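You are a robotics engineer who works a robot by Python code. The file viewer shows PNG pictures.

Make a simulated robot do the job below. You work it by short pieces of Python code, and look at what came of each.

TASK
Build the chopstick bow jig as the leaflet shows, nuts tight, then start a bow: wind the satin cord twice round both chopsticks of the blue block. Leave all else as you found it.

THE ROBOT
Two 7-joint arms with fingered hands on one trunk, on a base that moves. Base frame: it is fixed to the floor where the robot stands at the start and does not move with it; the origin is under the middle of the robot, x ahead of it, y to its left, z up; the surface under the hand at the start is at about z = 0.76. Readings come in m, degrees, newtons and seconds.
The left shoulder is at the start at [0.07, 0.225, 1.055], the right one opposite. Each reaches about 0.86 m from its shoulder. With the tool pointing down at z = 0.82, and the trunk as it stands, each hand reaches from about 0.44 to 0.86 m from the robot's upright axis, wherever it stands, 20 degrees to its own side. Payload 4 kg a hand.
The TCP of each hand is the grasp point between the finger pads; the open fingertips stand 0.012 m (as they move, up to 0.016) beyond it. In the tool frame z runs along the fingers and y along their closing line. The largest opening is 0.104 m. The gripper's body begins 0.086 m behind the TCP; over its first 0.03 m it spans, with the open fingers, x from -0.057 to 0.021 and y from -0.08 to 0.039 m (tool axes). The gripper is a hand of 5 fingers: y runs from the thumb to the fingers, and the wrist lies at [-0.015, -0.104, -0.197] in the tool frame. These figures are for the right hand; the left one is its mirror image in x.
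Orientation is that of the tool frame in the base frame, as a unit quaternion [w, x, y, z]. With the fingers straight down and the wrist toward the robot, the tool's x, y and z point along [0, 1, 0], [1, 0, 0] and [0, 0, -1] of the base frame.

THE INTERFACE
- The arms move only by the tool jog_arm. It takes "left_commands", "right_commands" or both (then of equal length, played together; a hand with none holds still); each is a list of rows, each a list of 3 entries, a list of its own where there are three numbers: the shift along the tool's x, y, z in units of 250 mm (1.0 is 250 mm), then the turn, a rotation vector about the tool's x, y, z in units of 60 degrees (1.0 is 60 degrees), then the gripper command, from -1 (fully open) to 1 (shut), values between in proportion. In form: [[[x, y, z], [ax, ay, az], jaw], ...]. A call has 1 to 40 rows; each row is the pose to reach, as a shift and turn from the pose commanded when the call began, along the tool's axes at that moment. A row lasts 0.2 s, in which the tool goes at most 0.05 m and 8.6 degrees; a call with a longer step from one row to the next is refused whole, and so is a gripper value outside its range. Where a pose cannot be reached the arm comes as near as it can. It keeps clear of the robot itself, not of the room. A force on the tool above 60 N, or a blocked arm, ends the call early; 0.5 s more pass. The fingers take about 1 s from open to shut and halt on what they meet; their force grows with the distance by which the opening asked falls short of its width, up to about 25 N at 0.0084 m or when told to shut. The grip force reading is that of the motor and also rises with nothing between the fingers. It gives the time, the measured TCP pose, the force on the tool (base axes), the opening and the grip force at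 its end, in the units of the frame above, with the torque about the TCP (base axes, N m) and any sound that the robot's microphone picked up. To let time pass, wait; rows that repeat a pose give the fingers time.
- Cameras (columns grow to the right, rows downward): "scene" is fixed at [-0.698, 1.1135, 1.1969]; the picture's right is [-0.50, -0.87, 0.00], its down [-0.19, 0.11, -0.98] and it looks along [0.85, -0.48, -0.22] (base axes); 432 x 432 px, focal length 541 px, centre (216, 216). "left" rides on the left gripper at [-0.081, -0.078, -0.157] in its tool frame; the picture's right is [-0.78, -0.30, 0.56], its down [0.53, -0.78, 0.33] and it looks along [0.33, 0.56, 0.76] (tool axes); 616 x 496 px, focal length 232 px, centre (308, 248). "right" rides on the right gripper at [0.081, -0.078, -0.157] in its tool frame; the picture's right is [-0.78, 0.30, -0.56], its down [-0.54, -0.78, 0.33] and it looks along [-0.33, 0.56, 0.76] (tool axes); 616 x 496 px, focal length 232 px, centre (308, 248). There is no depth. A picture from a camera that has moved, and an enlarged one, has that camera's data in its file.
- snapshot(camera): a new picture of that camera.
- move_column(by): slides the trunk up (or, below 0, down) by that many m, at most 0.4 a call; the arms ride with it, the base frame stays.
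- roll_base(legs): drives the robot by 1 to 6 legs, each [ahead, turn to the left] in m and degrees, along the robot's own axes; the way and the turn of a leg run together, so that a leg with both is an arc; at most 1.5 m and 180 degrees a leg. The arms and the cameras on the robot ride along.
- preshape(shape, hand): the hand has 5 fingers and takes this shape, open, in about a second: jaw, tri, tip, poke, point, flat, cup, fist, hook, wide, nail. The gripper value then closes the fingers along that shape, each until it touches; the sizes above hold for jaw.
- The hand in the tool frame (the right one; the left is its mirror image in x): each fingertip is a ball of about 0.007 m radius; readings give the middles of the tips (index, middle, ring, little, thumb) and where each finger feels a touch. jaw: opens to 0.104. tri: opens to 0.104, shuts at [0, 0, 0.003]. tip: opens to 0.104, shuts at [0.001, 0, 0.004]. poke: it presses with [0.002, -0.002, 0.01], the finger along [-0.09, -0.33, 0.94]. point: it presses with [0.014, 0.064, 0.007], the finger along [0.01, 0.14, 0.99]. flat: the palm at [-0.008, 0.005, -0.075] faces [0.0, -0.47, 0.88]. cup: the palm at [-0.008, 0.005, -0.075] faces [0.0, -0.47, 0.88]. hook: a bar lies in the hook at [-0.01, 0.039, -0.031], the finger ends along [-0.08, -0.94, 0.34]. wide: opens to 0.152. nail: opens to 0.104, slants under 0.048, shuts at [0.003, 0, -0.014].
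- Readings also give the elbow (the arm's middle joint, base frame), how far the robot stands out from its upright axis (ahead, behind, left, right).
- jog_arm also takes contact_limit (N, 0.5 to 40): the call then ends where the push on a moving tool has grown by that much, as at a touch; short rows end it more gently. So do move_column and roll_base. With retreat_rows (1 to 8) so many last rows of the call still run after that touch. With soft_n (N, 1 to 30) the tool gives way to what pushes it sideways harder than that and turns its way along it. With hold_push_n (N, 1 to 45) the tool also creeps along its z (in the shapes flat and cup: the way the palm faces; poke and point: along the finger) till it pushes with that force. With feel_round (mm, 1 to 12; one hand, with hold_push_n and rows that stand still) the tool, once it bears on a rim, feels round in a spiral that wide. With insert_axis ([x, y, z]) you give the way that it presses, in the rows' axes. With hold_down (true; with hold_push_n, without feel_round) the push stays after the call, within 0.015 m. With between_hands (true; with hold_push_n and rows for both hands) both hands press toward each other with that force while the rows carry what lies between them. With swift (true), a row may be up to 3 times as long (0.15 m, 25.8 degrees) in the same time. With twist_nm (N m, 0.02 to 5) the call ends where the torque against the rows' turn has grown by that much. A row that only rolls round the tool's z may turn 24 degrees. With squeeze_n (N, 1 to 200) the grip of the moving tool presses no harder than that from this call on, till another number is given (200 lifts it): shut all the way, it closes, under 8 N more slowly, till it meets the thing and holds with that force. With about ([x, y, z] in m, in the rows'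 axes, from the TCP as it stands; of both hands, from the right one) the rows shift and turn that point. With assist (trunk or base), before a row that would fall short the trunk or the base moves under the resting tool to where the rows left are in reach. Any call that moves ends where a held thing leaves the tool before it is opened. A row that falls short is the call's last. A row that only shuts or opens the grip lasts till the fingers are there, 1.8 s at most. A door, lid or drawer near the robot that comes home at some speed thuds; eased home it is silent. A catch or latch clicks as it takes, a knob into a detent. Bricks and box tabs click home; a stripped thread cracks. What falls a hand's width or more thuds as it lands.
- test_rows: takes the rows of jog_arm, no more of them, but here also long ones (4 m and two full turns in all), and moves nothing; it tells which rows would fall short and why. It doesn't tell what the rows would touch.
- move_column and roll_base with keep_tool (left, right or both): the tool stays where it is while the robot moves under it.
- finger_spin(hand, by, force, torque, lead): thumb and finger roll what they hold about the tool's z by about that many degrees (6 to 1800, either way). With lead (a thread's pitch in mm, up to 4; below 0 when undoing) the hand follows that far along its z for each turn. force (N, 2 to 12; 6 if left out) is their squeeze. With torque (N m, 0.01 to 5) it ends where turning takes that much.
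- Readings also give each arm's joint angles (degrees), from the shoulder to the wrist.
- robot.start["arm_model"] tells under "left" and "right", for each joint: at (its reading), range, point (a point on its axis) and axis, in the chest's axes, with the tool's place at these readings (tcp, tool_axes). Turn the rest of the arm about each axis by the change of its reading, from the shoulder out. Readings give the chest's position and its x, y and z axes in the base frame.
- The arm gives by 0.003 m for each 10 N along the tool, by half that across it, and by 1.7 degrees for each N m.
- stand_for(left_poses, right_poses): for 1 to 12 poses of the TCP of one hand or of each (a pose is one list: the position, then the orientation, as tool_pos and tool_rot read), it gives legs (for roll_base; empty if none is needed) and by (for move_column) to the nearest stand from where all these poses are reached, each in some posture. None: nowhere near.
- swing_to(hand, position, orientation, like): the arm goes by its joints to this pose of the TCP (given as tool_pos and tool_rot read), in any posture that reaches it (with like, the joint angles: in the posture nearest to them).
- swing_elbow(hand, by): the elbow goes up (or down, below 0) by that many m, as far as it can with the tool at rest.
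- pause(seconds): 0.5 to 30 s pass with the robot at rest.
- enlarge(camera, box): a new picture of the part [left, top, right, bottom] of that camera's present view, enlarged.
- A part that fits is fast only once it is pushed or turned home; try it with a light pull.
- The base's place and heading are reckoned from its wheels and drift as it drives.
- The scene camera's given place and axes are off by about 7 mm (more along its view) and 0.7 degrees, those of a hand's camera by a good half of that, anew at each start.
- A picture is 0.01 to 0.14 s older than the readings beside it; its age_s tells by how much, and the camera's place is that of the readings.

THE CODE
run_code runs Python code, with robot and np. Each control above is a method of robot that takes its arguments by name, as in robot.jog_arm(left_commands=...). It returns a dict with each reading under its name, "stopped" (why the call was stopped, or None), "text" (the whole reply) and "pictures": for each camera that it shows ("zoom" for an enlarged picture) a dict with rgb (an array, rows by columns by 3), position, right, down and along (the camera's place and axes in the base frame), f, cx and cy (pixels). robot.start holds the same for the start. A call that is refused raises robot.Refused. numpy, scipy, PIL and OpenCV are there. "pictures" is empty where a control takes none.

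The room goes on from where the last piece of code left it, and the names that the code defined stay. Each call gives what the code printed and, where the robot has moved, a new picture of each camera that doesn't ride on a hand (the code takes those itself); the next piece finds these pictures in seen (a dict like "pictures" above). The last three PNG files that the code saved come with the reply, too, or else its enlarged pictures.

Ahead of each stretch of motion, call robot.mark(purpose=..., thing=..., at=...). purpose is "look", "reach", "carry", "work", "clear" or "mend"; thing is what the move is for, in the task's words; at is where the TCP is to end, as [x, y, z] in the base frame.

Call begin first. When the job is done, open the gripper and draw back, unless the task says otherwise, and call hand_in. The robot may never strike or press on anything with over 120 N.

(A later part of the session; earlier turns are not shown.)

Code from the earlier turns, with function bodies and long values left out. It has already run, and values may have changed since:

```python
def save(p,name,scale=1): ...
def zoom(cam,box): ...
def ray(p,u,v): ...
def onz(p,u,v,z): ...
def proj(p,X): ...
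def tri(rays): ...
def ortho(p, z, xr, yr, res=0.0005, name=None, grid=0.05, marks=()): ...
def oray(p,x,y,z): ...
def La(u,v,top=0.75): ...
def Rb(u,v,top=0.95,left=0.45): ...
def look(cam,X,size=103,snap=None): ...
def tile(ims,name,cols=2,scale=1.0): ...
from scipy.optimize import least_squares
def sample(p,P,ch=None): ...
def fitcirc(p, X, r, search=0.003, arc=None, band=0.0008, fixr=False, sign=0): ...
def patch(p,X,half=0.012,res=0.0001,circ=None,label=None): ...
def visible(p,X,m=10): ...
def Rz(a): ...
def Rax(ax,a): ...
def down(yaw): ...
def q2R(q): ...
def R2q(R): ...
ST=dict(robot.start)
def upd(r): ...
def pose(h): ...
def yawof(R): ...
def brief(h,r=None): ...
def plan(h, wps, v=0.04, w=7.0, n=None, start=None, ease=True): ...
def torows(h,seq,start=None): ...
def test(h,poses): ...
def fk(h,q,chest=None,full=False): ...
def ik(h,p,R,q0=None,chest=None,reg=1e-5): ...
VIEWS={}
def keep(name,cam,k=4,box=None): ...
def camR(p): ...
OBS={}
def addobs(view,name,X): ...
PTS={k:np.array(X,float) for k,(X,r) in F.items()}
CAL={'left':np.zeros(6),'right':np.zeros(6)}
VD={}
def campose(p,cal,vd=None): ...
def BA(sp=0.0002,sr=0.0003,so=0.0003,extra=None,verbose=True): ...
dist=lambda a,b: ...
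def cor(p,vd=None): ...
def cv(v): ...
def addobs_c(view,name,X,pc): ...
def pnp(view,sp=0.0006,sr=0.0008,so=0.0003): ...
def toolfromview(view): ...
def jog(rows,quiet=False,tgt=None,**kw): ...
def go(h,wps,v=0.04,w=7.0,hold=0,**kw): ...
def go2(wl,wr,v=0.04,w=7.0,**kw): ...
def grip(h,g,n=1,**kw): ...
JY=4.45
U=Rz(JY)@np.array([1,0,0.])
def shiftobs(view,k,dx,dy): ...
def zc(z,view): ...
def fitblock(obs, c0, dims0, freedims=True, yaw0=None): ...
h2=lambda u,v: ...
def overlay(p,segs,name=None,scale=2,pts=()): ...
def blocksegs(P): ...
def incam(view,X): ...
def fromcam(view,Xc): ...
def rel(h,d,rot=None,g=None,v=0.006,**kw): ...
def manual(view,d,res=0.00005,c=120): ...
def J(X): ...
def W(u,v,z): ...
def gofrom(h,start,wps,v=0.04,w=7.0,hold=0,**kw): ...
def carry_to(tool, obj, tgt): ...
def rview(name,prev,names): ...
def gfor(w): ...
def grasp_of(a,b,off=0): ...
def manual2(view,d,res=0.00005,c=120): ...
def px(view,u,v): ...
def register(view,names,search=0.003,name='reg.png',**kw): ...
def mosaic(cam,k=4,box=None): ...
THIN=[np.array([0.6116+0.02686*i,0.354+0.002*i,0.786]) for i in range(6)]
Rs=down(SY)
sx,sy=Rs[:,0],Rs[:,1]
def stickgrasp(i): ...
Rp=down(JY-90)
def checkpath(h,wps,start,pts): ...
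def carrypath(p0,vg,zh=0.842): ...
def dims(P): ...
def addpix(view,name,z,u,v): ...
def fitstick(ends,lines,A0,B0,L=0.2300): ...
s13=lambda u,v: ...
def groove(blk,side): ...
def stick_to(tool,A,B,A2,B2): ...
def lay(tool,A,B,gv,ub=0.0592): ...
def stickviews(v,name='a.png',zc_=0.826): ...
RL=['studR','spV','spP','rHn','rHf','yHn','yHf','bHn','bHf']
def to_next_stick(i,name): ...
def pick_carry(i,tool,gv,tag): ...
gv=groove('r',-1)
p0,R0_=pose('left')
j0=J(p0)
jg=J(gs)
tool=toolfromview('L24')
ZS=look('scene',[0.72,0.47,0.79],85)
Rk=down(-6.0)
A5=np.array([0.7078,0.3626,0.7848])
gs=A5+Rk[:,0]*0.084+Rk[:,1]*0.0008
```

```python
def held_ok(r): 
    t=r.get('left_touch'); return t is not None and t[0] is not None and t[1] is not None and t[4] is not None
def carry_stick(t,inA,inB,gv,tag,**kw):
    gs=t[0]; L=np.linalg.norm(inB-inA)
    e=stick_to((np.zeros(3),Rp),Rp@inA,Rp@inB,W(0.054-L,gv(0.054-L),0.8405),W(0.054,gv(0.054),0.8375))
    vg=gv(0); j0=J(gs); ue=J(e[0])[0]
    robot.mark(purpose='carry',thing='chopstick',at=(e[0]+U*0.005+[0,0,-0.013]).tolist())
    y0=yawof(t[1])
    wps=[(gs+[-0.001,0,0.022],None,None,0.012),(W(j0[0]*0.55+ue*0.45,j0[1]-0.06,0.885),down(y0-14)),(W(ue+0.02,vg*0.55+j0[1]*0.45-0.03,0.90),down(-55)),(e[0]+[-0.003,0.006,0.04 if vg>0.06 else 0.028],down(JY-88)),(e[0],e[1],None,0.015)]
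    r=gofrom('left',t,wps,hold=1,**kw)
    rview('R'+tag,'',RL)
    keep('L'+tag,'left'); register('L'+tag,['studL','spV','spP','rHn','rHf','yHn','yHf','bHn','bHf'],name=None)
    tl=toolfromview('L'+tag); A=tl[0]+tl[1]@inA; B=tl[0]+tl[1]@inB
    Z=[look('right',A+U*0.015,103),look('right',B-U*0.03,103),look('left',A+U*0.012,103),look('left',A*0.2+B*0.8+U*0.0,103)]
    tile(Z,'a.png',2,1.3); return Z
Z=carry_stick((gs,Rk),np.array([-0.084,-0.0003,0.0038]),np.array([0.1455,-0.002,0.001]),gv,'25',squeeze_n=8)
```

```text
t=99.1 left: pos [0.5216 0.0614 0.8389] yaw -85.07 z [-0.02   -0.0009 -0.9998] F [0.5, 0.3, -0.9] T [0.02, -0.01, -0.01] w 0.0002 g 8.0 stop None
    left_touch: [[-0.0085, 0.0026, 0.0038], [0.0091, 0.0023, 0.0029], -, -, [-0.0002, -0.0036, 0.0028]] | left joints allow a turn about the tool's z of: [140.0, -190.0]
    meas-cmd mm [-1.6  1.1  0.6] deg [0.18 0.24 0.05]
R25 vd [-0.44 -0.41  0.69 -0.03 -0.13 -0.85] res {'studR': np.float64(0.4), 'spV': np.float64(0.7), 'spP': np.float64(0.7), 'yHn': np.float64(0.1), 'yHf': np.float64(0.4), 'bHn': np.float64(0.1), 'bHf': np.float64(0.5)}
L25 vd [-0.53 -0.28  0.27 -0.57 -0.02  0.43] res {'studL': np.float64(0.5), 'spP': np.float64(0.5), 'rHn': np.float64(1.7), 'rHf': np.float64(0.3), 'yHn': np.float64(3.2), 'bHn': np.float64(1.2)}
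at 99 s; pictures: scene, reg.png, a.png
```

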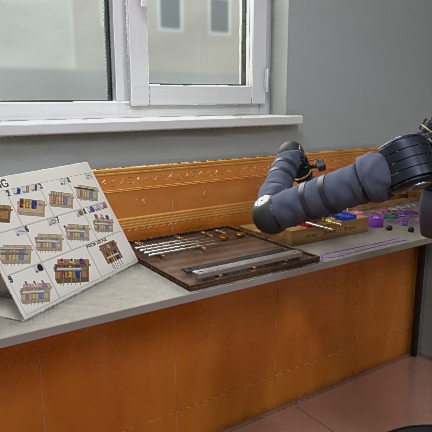

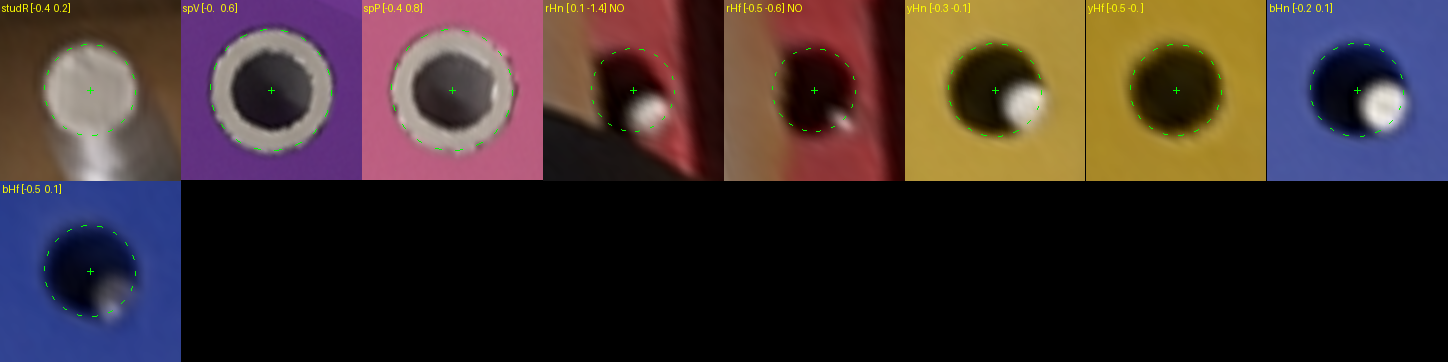

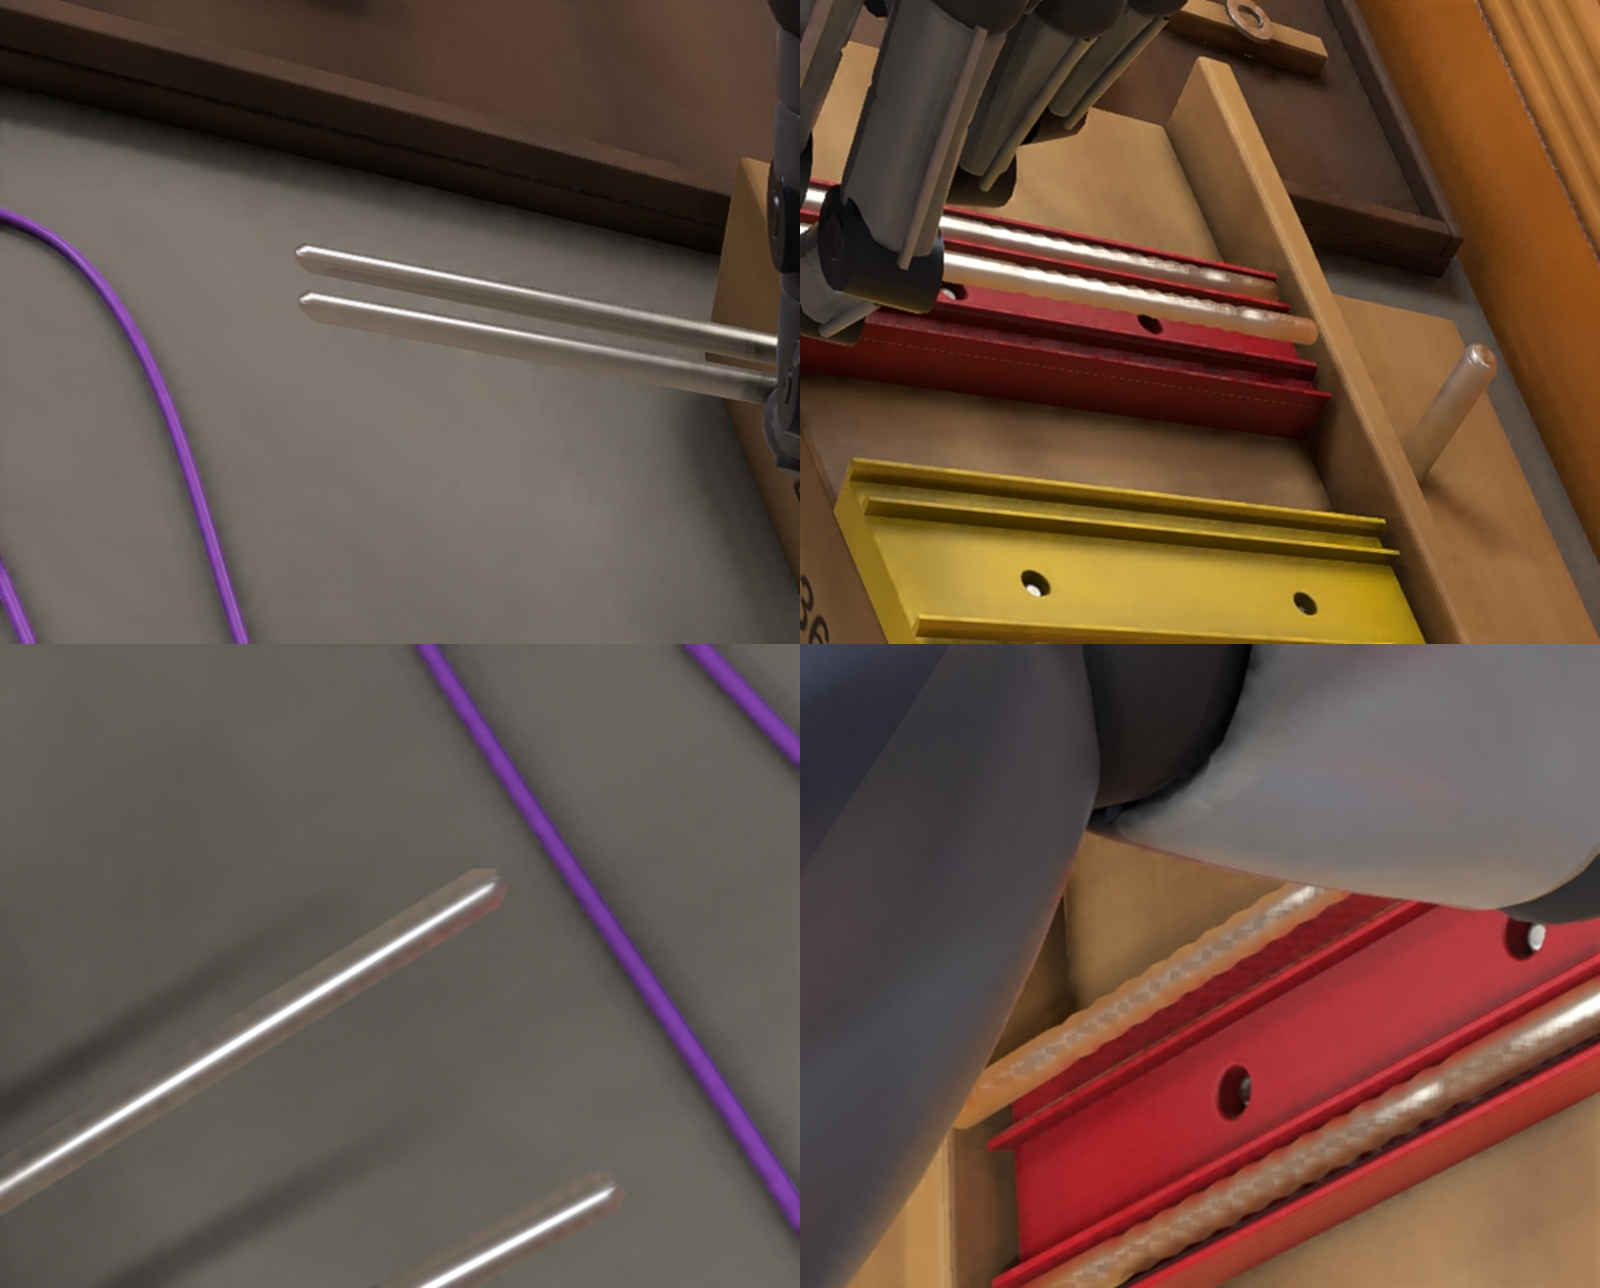

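```python
def fs(Z,tag,rA,rB,rl,lA,ll,v):
    z=[zc(Z[0],'R'+tag),zc(Z[1],'R'+tag),zc(Z[2],'L'+tag),zc(Z[3],'L'+tag)]
    ends=[(z[0],s13(*rA),'A'),(z[2],s13(*lA),'A')]+([(z[1],s13(*rB),'B')] if rB else [])
    A,B=fitstick(ends,[(z[1],s13(*p)) for p in rl]+[(z[3],s13(*p)) for p in ll],W(-0.176,v,0.838),W(0.054,v,0.838),L=0.2295)
    tool=toolfromview('L'+tag); print('in hand',tool[1].T@(A-tool[0]),tool[1].T@(B-tool[0])); return tool,A,B
for k in('yHn','bHn'): OBS.pop(('L25',k),None)
pnp('L25')
tool,A,B=fs(Z,'25',(298,305),(517,331),[(150,267)],(504,239),[(200,438),(500,256)],0.075)
print(gv(-0.074),gv(0.06))
def lay(tool,A,B,gv,ub=0.0594,u1=0.0555,u2=0.057,cl=3):
    L=np.linalg.norm(A-B)
    def at(u,zb,za): return stick_to(tool,A,B,W(u-L,gv(u-L),za),W(u,gv(u),zb))
    a=at(u1,0.8312,0.8355); b=at(u2,0.8258,0.828); c=at(ub,0.8245,0.8245)
    return gofrom('left',tool,[(*a,None,0.002),(*b,None,0.0025),(*c,None,0.002)],w=0.6,hold=1,contact_limit=cl)
r=lay(tool,A,B,gv,u1=0.054,u2=0.0545)
def checkviews(v):
    tile([look('right',W(-0.14,v,0.826),103),look('right',W(0.01,v,0.826),103),look('left',W(-0.14,v,0.826),103),look('left',W(0.0,v,0.826),103)],'a.png',2,1.3)
checkviews(0.075)
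```

```text
L25 vd [-0.31 -0.17  0.05 -0.83 -0.12  0.01] res {'studL': np.float64(0.3), 'spP': np.float64(0.7), 'rHn': np.float64(0.6), 'rHf': np.float64(0.6)}
thin [-0.1755  0.0719  0.8385] thick [0.0534 0.0777 0.8379] len 0.2289 res [ 1.5  0.1  1.1 -0.4  0.3  0.7  0.9  0.5 -0.4 -0.8]
in hand [-0.0846  0.0008  0.0031] [ 0.1442 -0.0029 -0.0013]
0.07331967556971557 0.07536070824718755
t=101.2 left: pos [0.5271 0.0597 0.8257] yaw -85.64 z [-0.024  -0.0009 -0.9997] F [-2.4, 0.3, 1.5] T [0.01, -0.02, -0.01] w 0.0002 g 8.2 stop None
    left_touch: [[-0.0091, 0.0016, 0.0037], [0.0099, 0.0037, 0.0052], -, -, [0.0007, -0.0025, 0.0034]] | left joints allow a turn about the tool's z of: [140.0, -190.0]
    meas-cmd mm [-2.2 -0.2  1.1] deg [0.15 0.62 0.05]
at 101 s; pictures: scene, a.png
```

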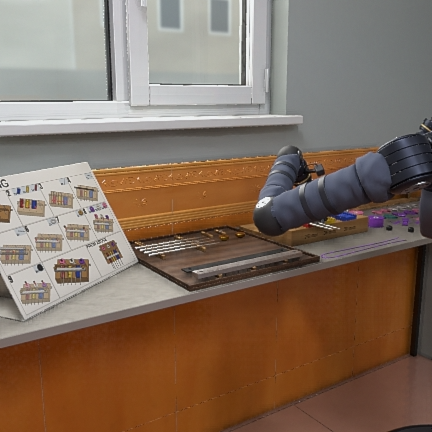

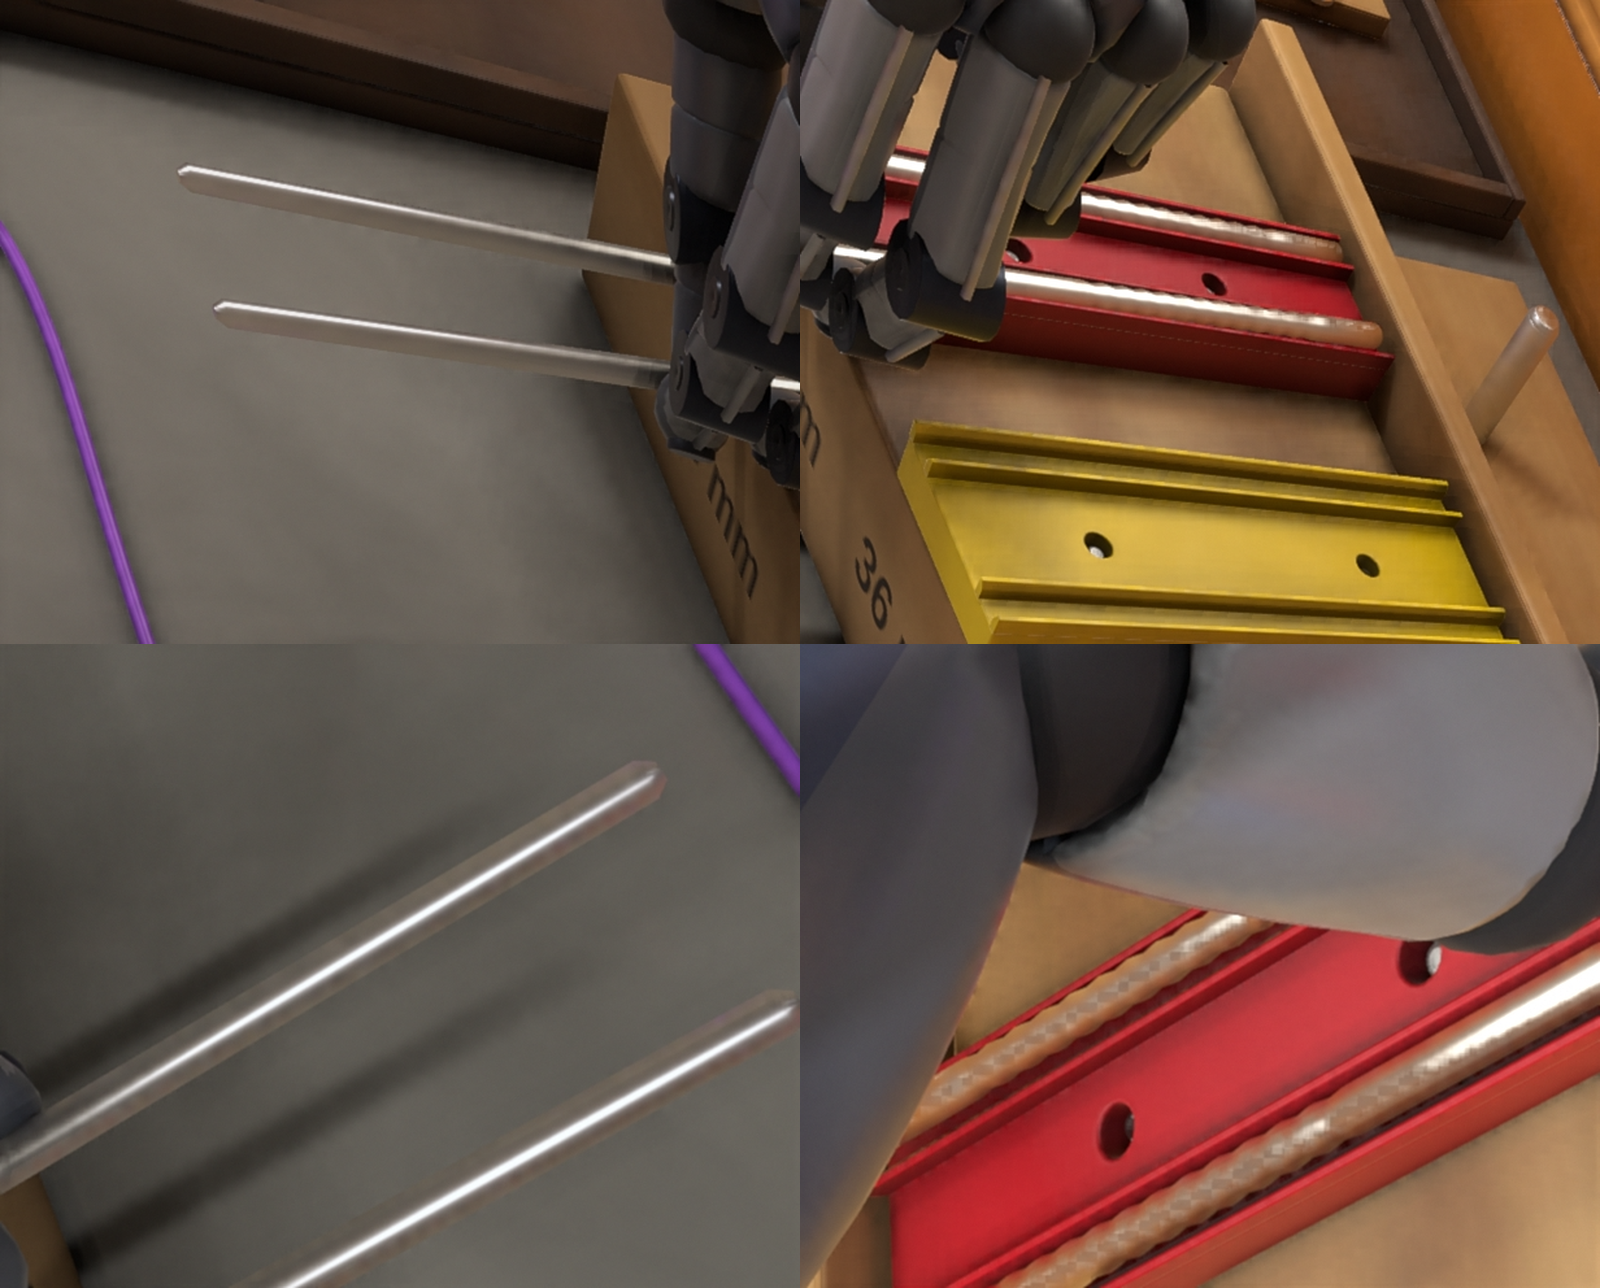

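```python
GA=0.0815
def stickgrasp(i): return THIN[i]+sx*GA+sy*0.0008+np.array([0,0,0.0018])
def to_next_stick(i,name):
    p0,R0_=pose('left')
    robot.mark(purpose='clear',thing='chopstick',at=(p0+[0,0,0.04]).tolist())
    grip('left',gfor(0.0105),quiet=True)
    gs=stickgrasp(i); j0=J(p0); jg=J(gs)
    robot.mark(purpose='reach',thing='chopstick',at=gs.tolist())
    gofrom('left',(p0,R0_),[(p0+[-0.002,0,0.022],None,None,0.016),(W(j0[0]-0.005,j0[1]+0.05,0.885),down(-72)),(W((j0[0]+jg[0])/2-0.02,0.32,0.88),down(-22),gfor(0.0125)),([gs[0],gs[1],0.835],Rs),([gs[0],gs[1],0.806],None,None,0.02)],hold=1)
    keep(name,'left'); register(name,['nutR','nutL','washR','washL','rubR','rubL'])
    tool=toolfromview(name); print(tool[0],gs)
    a=ortho(cv(name),0.786,(gs[0]-0.05,gs[0]+0.05),(0.34,0.47),0.0002,grid=0.01,marks=[THIN[i],gs])
    tile([a,look('right',W(-0.055,j0[1],0.826),190)],'a.png',2,1.25)
    return tool
tool=to_next_stick(3,'L26')
```

```text
t=106.8 left: pos [0.6857 0.4414 0.8056] yaw 4.54 z [ 0.0028  0.0001 -1.    ] F [0.0, -0.2, -0.8] T [-0.03, -0.01, 0.0] w 0.0136 g 0.1 stop None
    left joints allow a turn about the tool's z of: [50.0, -100.0]
    meas-cmd mm [-4.   0.1  0. ] deg [0.16 0.45 0.39]
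L26 vd [-0.57  0.54  0.65  0.15 -0.42 -6.54] res {'nutL': np.float64(1.6), 'washR': np.float64(1.3), 'washL': np.float64(1.6)}
[0.6874 0.4417 0.8063] [0.687  0.4413 0.7878]
at 107 s; pictures: scene, reg.png, a.png
```

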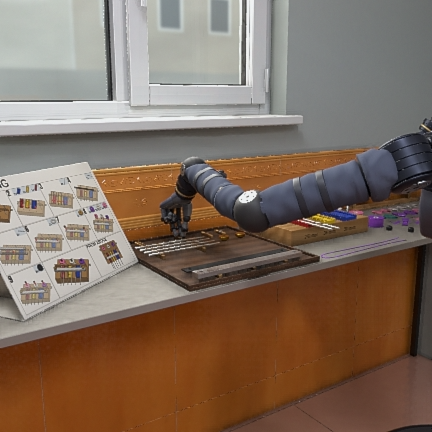

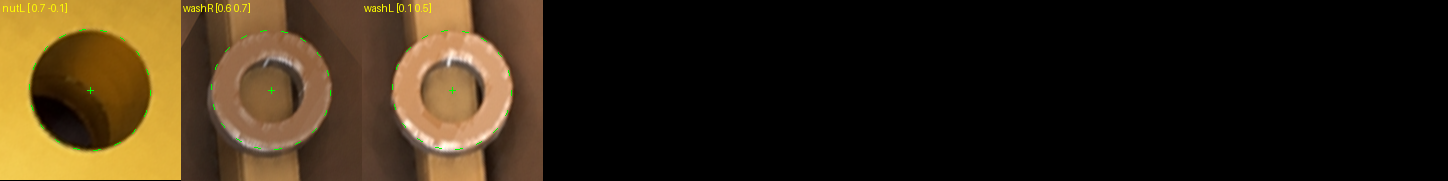

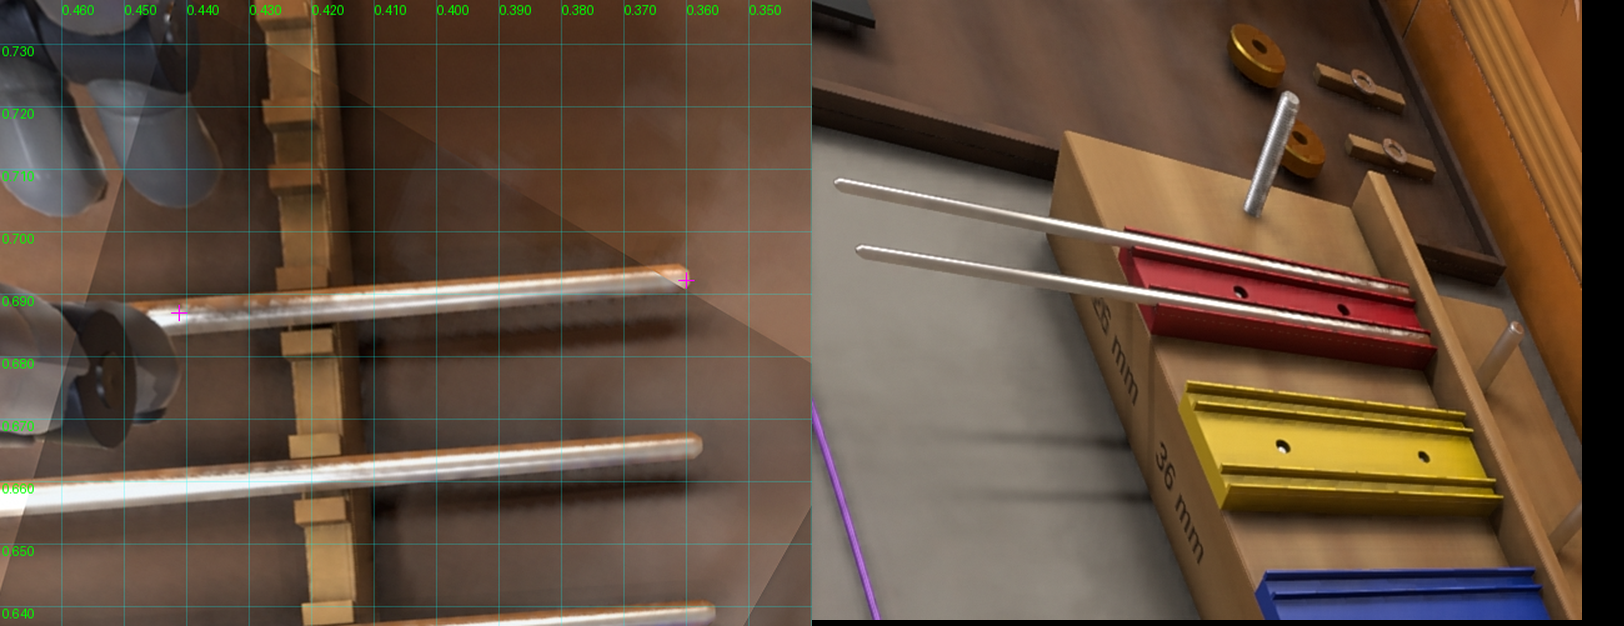

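```python
INA,INB=np.array([-GA,0.0006,0.0028]),np.array([0.229-GA,-0.0028,0.003])
def pick_stick(i,tool):
    gs=stickgrasp(i)
    gofrom('left',tool,[(gs+[0,0,0.011],Rs,None,0.005),(gs,Rs,None,0.005)],contact_limit=3)
    r=grip('left',1.0,squeeze_n=6.5)
    return held_ok(r) and ST['left_width']>0.0005,(gs,Rs)
gv=groove('y',1)
ok,t=pick_stick(3,tool)
if ok: Z=carry_stick(t,INA,INB,gv,'27',squeeze_n=8)
else: save(zoom('left',[240,220,360,317]),'a.png',1.5)
```

```text
t=108.2 left: pos [0.6875 0.4433 0.7869] yaw 4.54 z [ 0.0028  0.0001 -1.    ] F [-0.2, 0.5, 0.3] T [-0.02, 0.02, 0.02] w 0.0136 g 0.0 stop None
    left joints allow a turn about the tool's z of: [50.0, -90.0]
    meas-cmd mm [-2.   2.4 -0.1] deg [0.14 0.36 0.28]
t=109.5 left: pos [0.6873 0.4434 0.7871] yaw 4.54 z [ 0.0028  0.0001 -1.    ] F [0.6, -0.3, -0.9] T [0.03, -0.02, -0.01] w 0.0015 g 6.8 stop None
    left_mean force: [-0.17, -0.17, 0.26] | left_touch: [[-0.0086, 0.002, 0.004], [0.009, 0.0024, 0.0033], -, -, [0.0006, -0.0027, 0.0034]] | right_mean force: [0.43, 0.18, 0.06] | left joints allow a turn about the tool's z of: [50.0, -90.0]
    meas-cmd mm [-2.2  2.5  0.1] deg [0.14 0.36 0.28]
t=114.2 left: pos [0.5236 0.0163 0.8412] yaw -85.87 z [-0.01   -0.0004 -0.9999] F [-0.6, 0.2, 0.4] T [-0.03, -0.01, -0.04] w 0.001 g 7.9 stop None
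    left_touch: [[-0.0083, 0.0026, 0.0041], [0.0092, 0.0035, 0.0039], -, -, [-0.0001, -0.0036, 0.0025]] | left joints allow a turn about the tool's z of: [140.0, -190.0]
    meas-cmd mm [-2.   0.8  0.1] deg [0.18 0.4  0.2 ]
R27 vd [-0.14 -1.04  0.8   0.16 -0.15  0.51] res {'studR': np.float64(0.4), 'spV': np.float64(0.5), 'spP': np.float64(0.3), 'rHn': np.float64(3.0), 'yHn': np.float64(0.5), 'yHf': np.float64(0.8), 'bHn': np.float64(0.9)}
L27 vd [ 0.17  0.04 -0.61 -0.35 -0.33  2.99] res {'spV': np.float64(7.6), 'spP': np.float64(27.6), 'rHn': np.float64(2.8), 'rHf': np.float64(0.2), 'yHf': np.float64(6.3)}
L27 vd [-0.03 -0.39 -0.53 -0.69 -0.61  5.92] res {'spV': np.float64(0.9), 'rHn': np.float64(2.4), 'rHf': np.float64(0.8), 'yHf': np.float64(3.9)}
at 114 s; pictures: scene, reg.png, a.png
```

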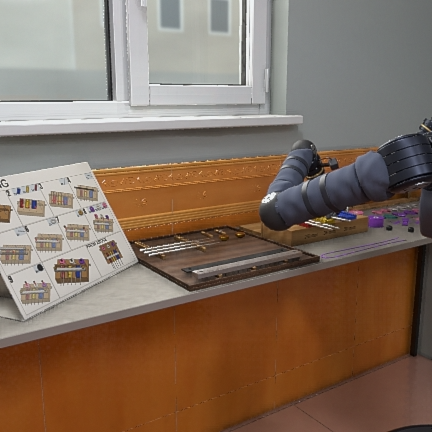

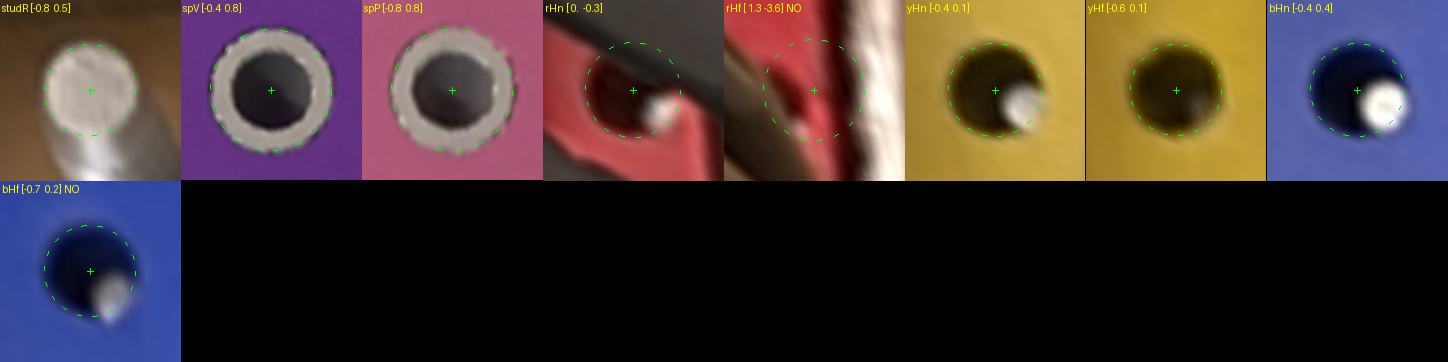

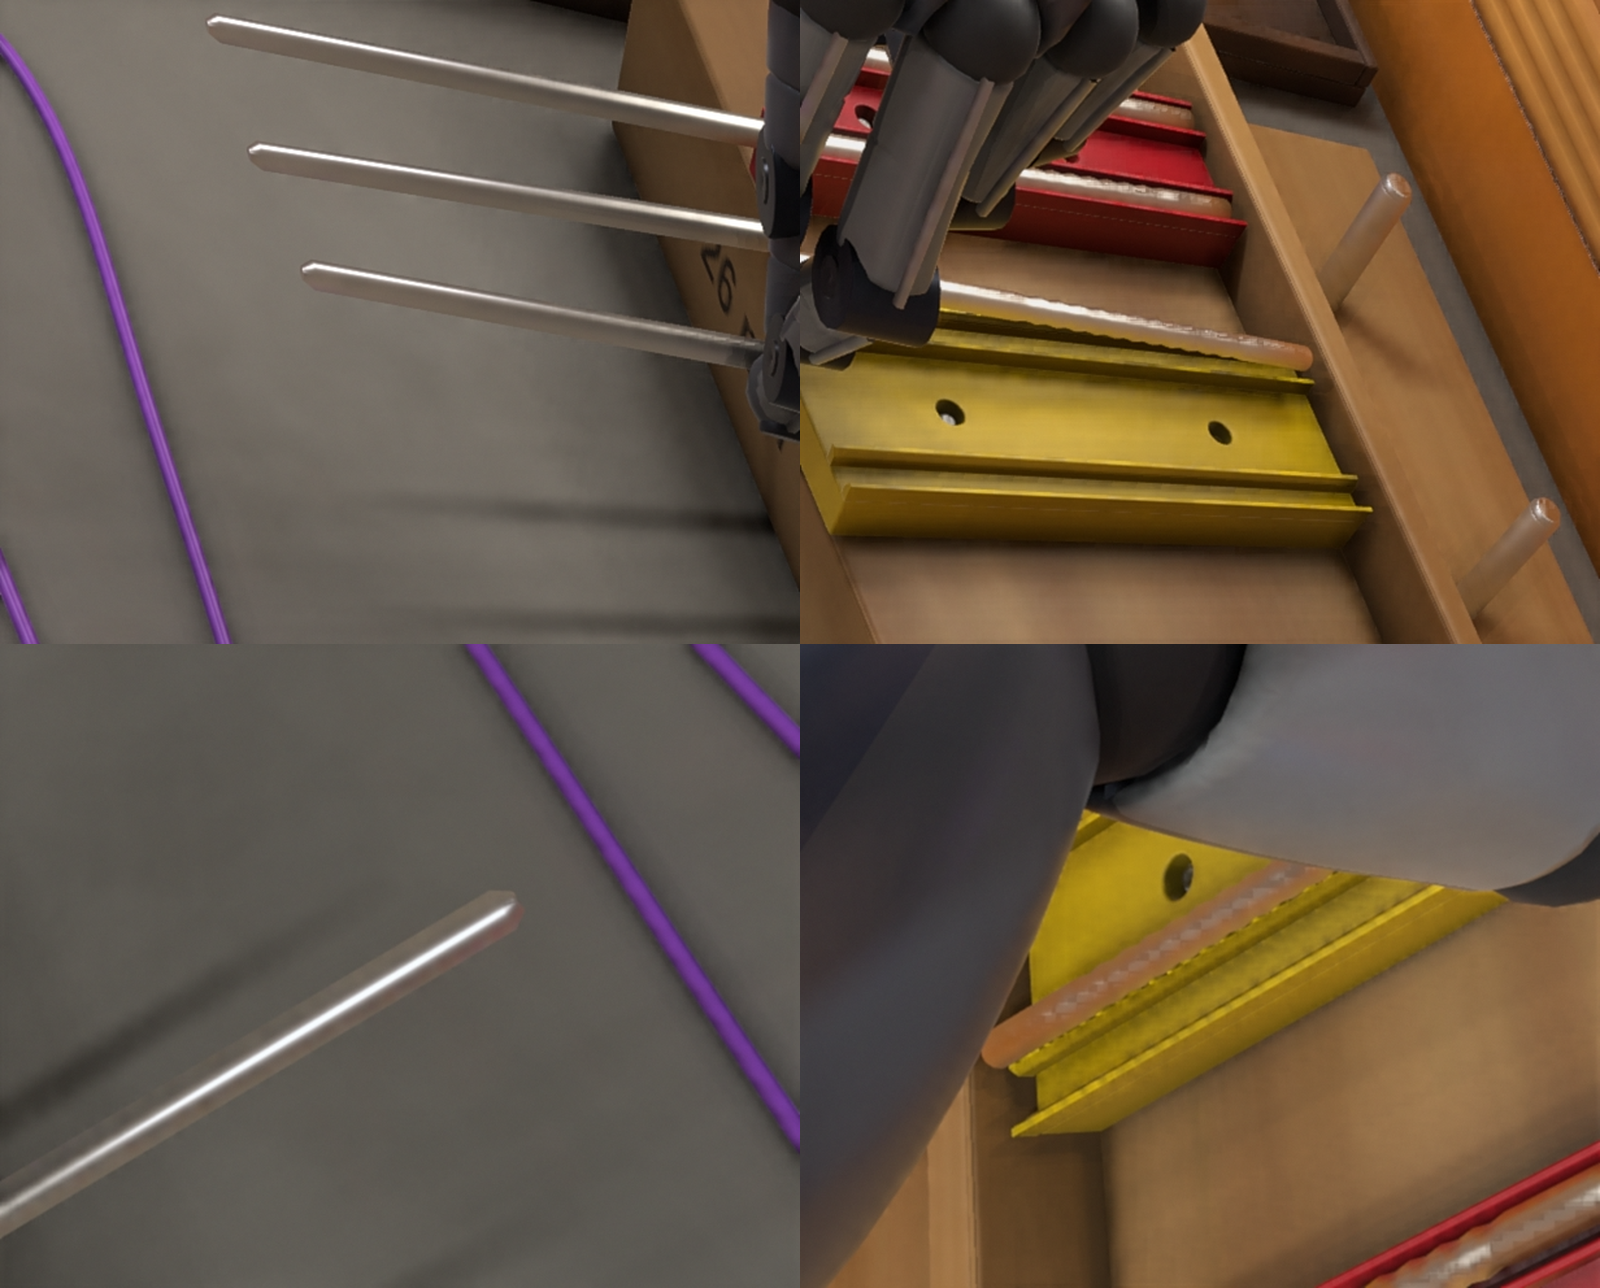

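```python
OBS.pop(('R27','rHn'),None); pnp('R27')
VD['L27']=np.zeros(6)
for k in[k for k in OBS if k[0]=='L27']: del OBS[k]
register('L27',['studL','spV','rHn','rHf','yHf','bHn'],name='c.png',sr=0.003)
print(toolfromview('L27')[0],yawof(toolfromview('L27')[1]))
save(VIEWS['L27'],'b.png',0.5)
```

```text
R27 vd [-0.12 -0.8   0.69 -0.08 -0.26  0.02] res {'studR': np.float64(0.4), 'spV': np.float64(0.5), 'spP': np.float64(0.3), 'yHn': np.float64(0.5), 'yHf': np.float64(0.2), 'bHn': np.float64(0.5)}
L27 vd [-0.48 -0.45 -0.81 -0.67 -2.6   6.31] res {'spV': np.float64(0.5), 'rHn': np.float64(1.4), 'rHf': np.float64(1.1), 'yHf': np.float64(3.2)}
[0.5242 0.0158 0.8414] -85.58826083332656
at 114 s; pictures: c.png, b.png
```

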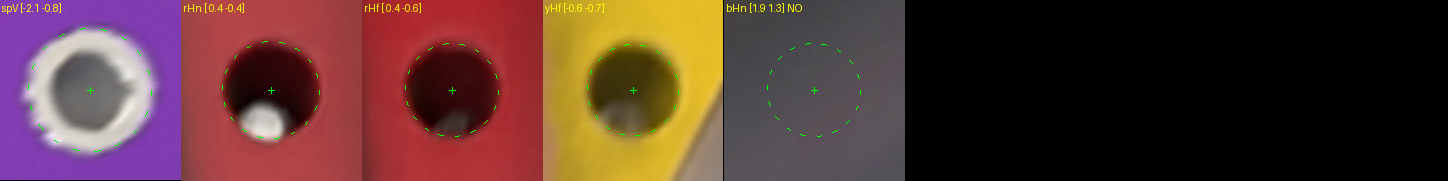

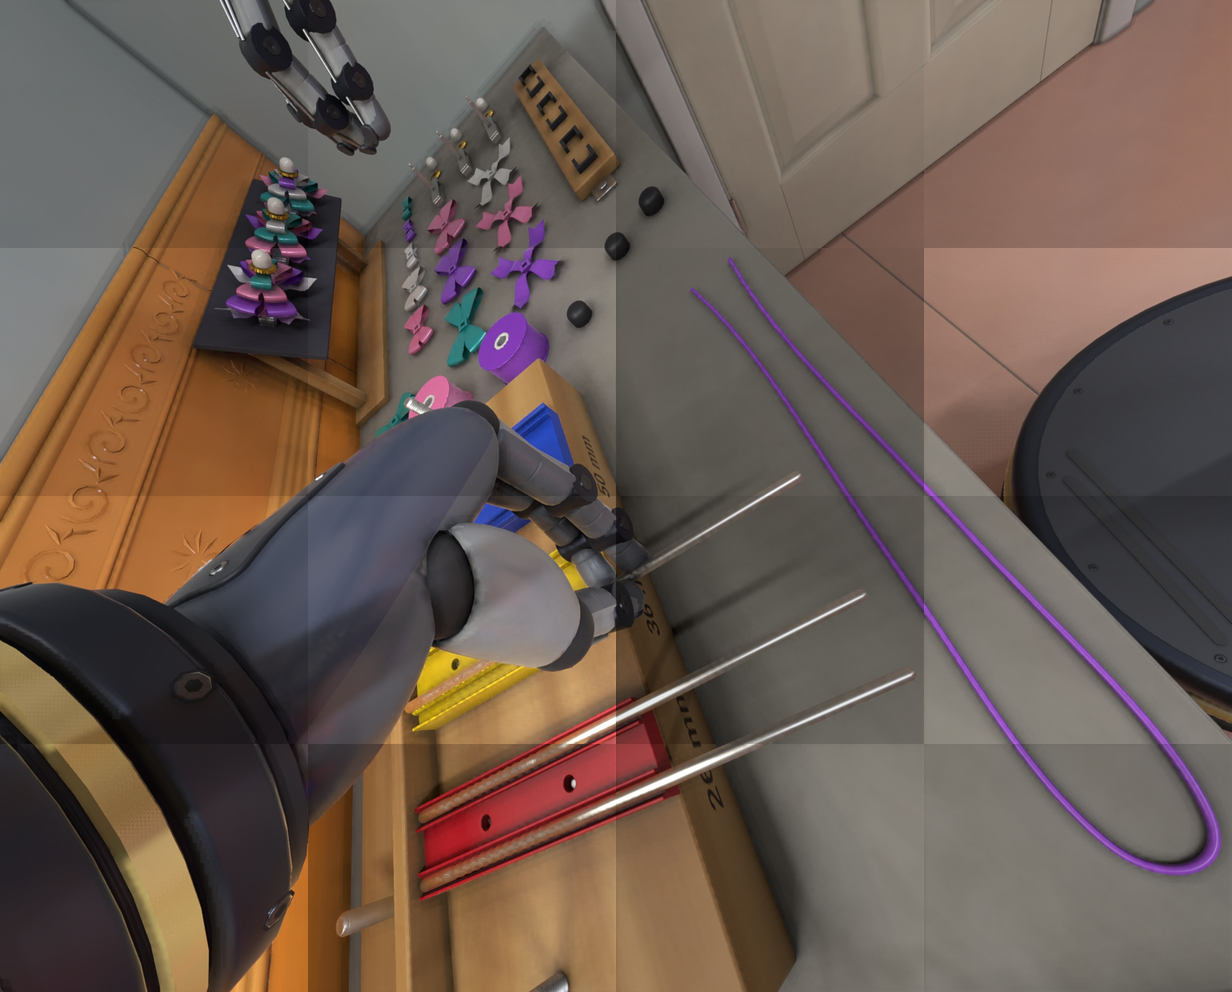

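```python
def pnp(view,sp=0.0008,sr=0.002,so=0.0004):
    p=VIEWS[view]; ks=[k for v,k in OBS if v==view]
    if p['cam']=='right' and view[0]=='R' and sr==0.002: sr=0.001
    def f(x):
        o,R=campose(p,CAL[p['cam']],x); res=[]
        for k in ks:
            d=R.T@(PTS[k]-o); res+=list((d[:2]/d[2]-OBS[(view,k)])/so/np.linalg.norm(np.r_[OBS[(view,k)],1]))
        return np.r_[res,x[:3]/sp,x[3:]/sr]
    s=least_squares(f,np.zeros(6),loss='soft_l1',f_scale=2,x_scale=0.001); VD[view]=s.x
    print(view,'vd',np.round(s.x*1000,2),'res',{k:float(np.round(np.linalg.norm(s.fun[2*i:2*i+2]),1)) for i,k in enumerate(ks)})
pnp('L27')
tool,A,B=fs(Z,'27',(301,274),(513,357),[(150,295)],(520,259),[(220,390),(480,238)],0.03)
print(gv(-0.074),gv(0.06))
r=lay(tool,A,B,gv,u1=0.054,u2=0.054,ub=0.059)
checkviews(0.029)
```

```text
L27 vd [-0.28 -0.41 -0.68 -0.73 -1.71  6.14] res {'spV': 0.6, 'rHn': 1.4, 'rHf': 0.8, 'yHf': 2.6}
thin [-0.174   0.0304  0.8424] thick [0.0552 0.0256 0.8342] len 0.2293 res [ 0.6  0.3  0.5 -0.1  0.   0.8  1.1  0.8 -0.9 -0.3]
in hand [-0.0816 -0.0021 -0.0004] [0.1476 0.0025 0.0063]
0.029147859572321595 0.029793382999692464
t=117.2 left: pos [0.5283 0.0167 0.8273] yaw -84.38 z [ 0.0239  0.0032 -0.9997] F [-1.0, -0.4, 0.3] T [-0.03, 0.03, 0.0] w 0.0011 g 8.1 stop stopped in row 11 (left hand): the force on the tool changed by as much as was asked; the commanded pose now lies on the row's line, as far along as the tool got
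    left_touch: [[-0.0091, 0.0016, 0.0036], [0.01, 0.004, 0.0038], -, -, [-0.0002, -0.0034, 0.0027]] | left joints allow a turn about the tool's z of: [140.0, -190.0] | stopped in row 11 (left hand): the force on the tool changed by as much as was asked; the commanded pose now lies on the row's line, as far along as the tool got
    meas-cmd mm [0. 0. 0.] deg [0. 0. 0.]
at 117 s; pictures: scene, a.png
```

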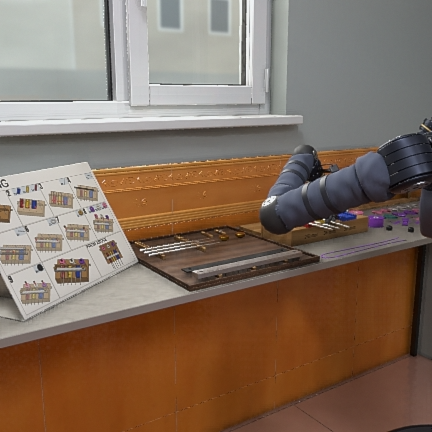

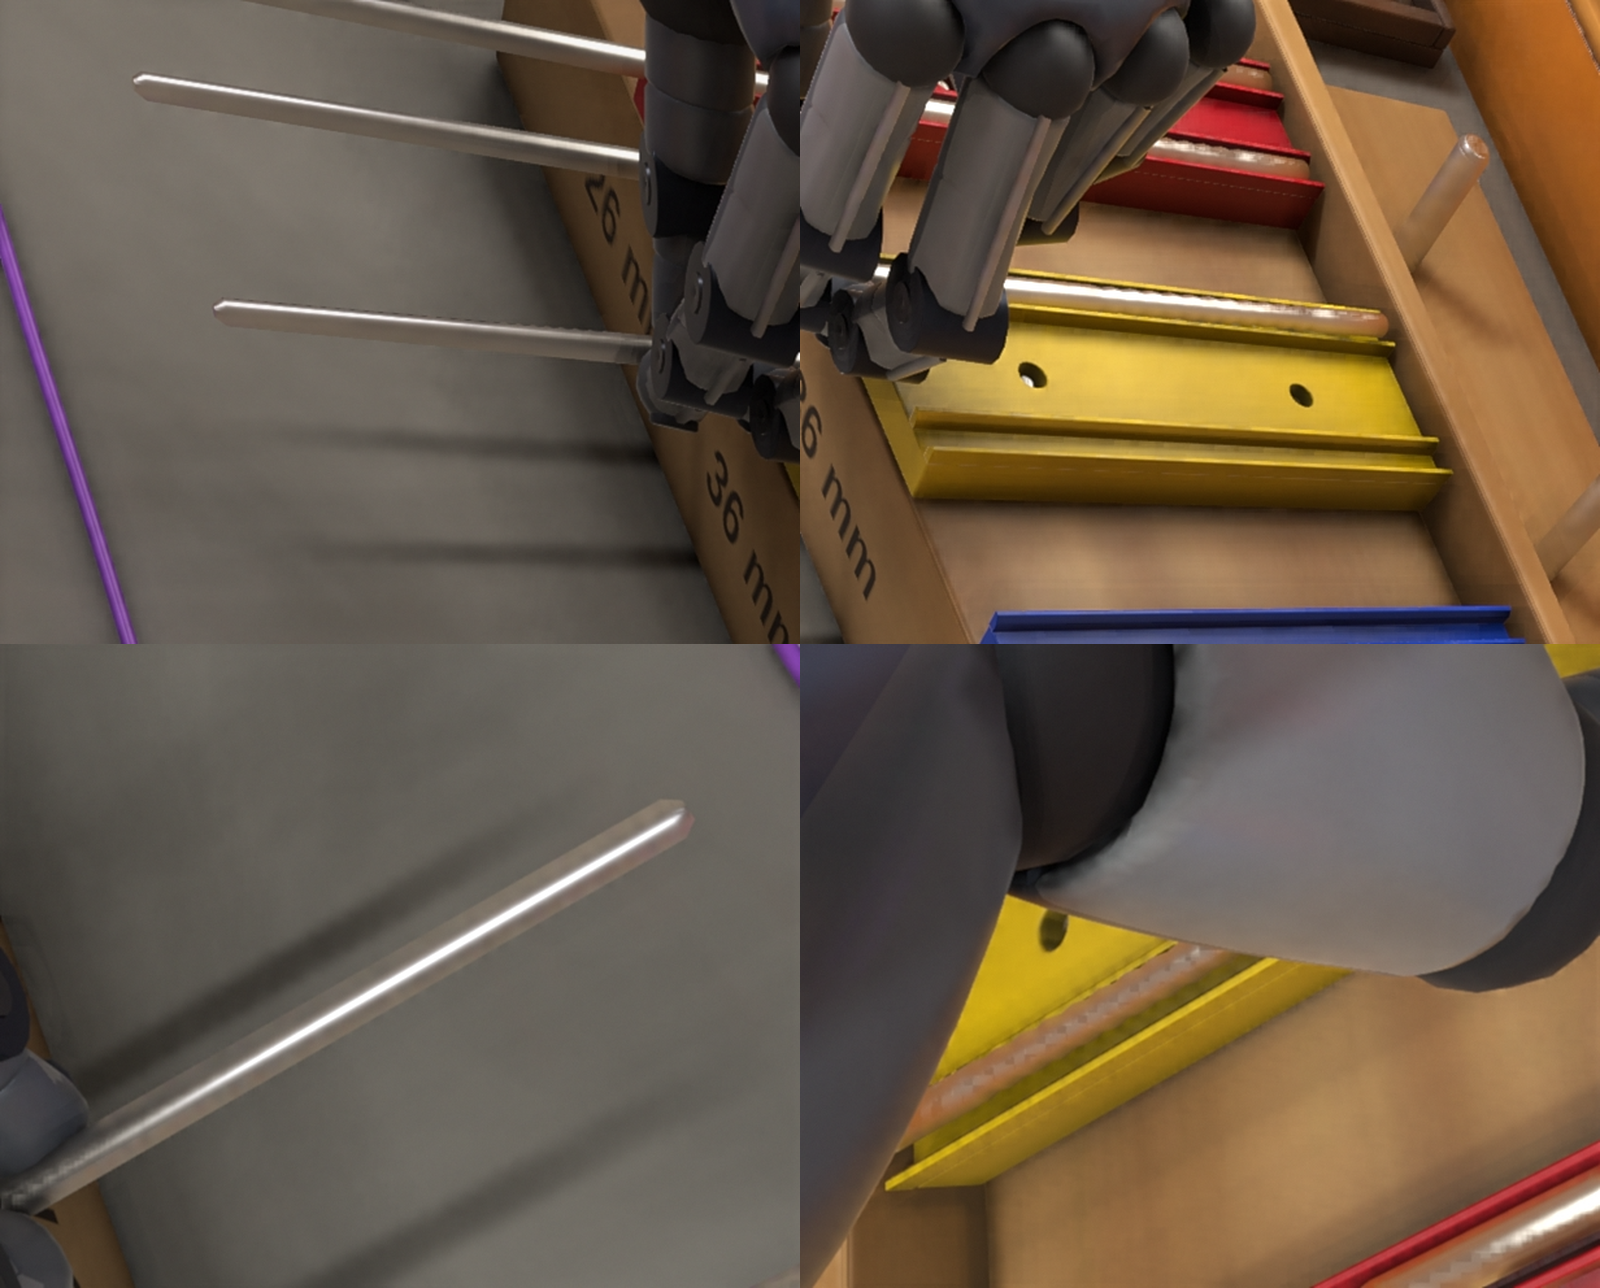

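```python
tool=to_next_stick(2,'L28')
```

```text
t=122.6 left: pos [0.659  0.4392 0.804 ] yaw 3.89 z [ 0.0057 -0.0026 -1.    ] F [0.0, 0.7, -0.1] T [-0.02, -0.04, 0.03] w 0.0129 g 0.1 stop None
    left joints allow a turn about the tool's z of: [60.0, -110.0]
    meas-cmd mm [-1.1 -0.1 -2. ] deg [-0.15 -0.33 -0.31]
L28 vd [-0.8  -0.56  0.52  0.22  0.65 -1.22] res {'nutR': 0.6, 'nutL': 0.3, 'washR': 0.5, 'washL': 0.4}
[0.6603 0.4388 0.8043] [0.6601 0.4393 0.7878]
at 123 s; pictures: scene, reg.png, a.png
```

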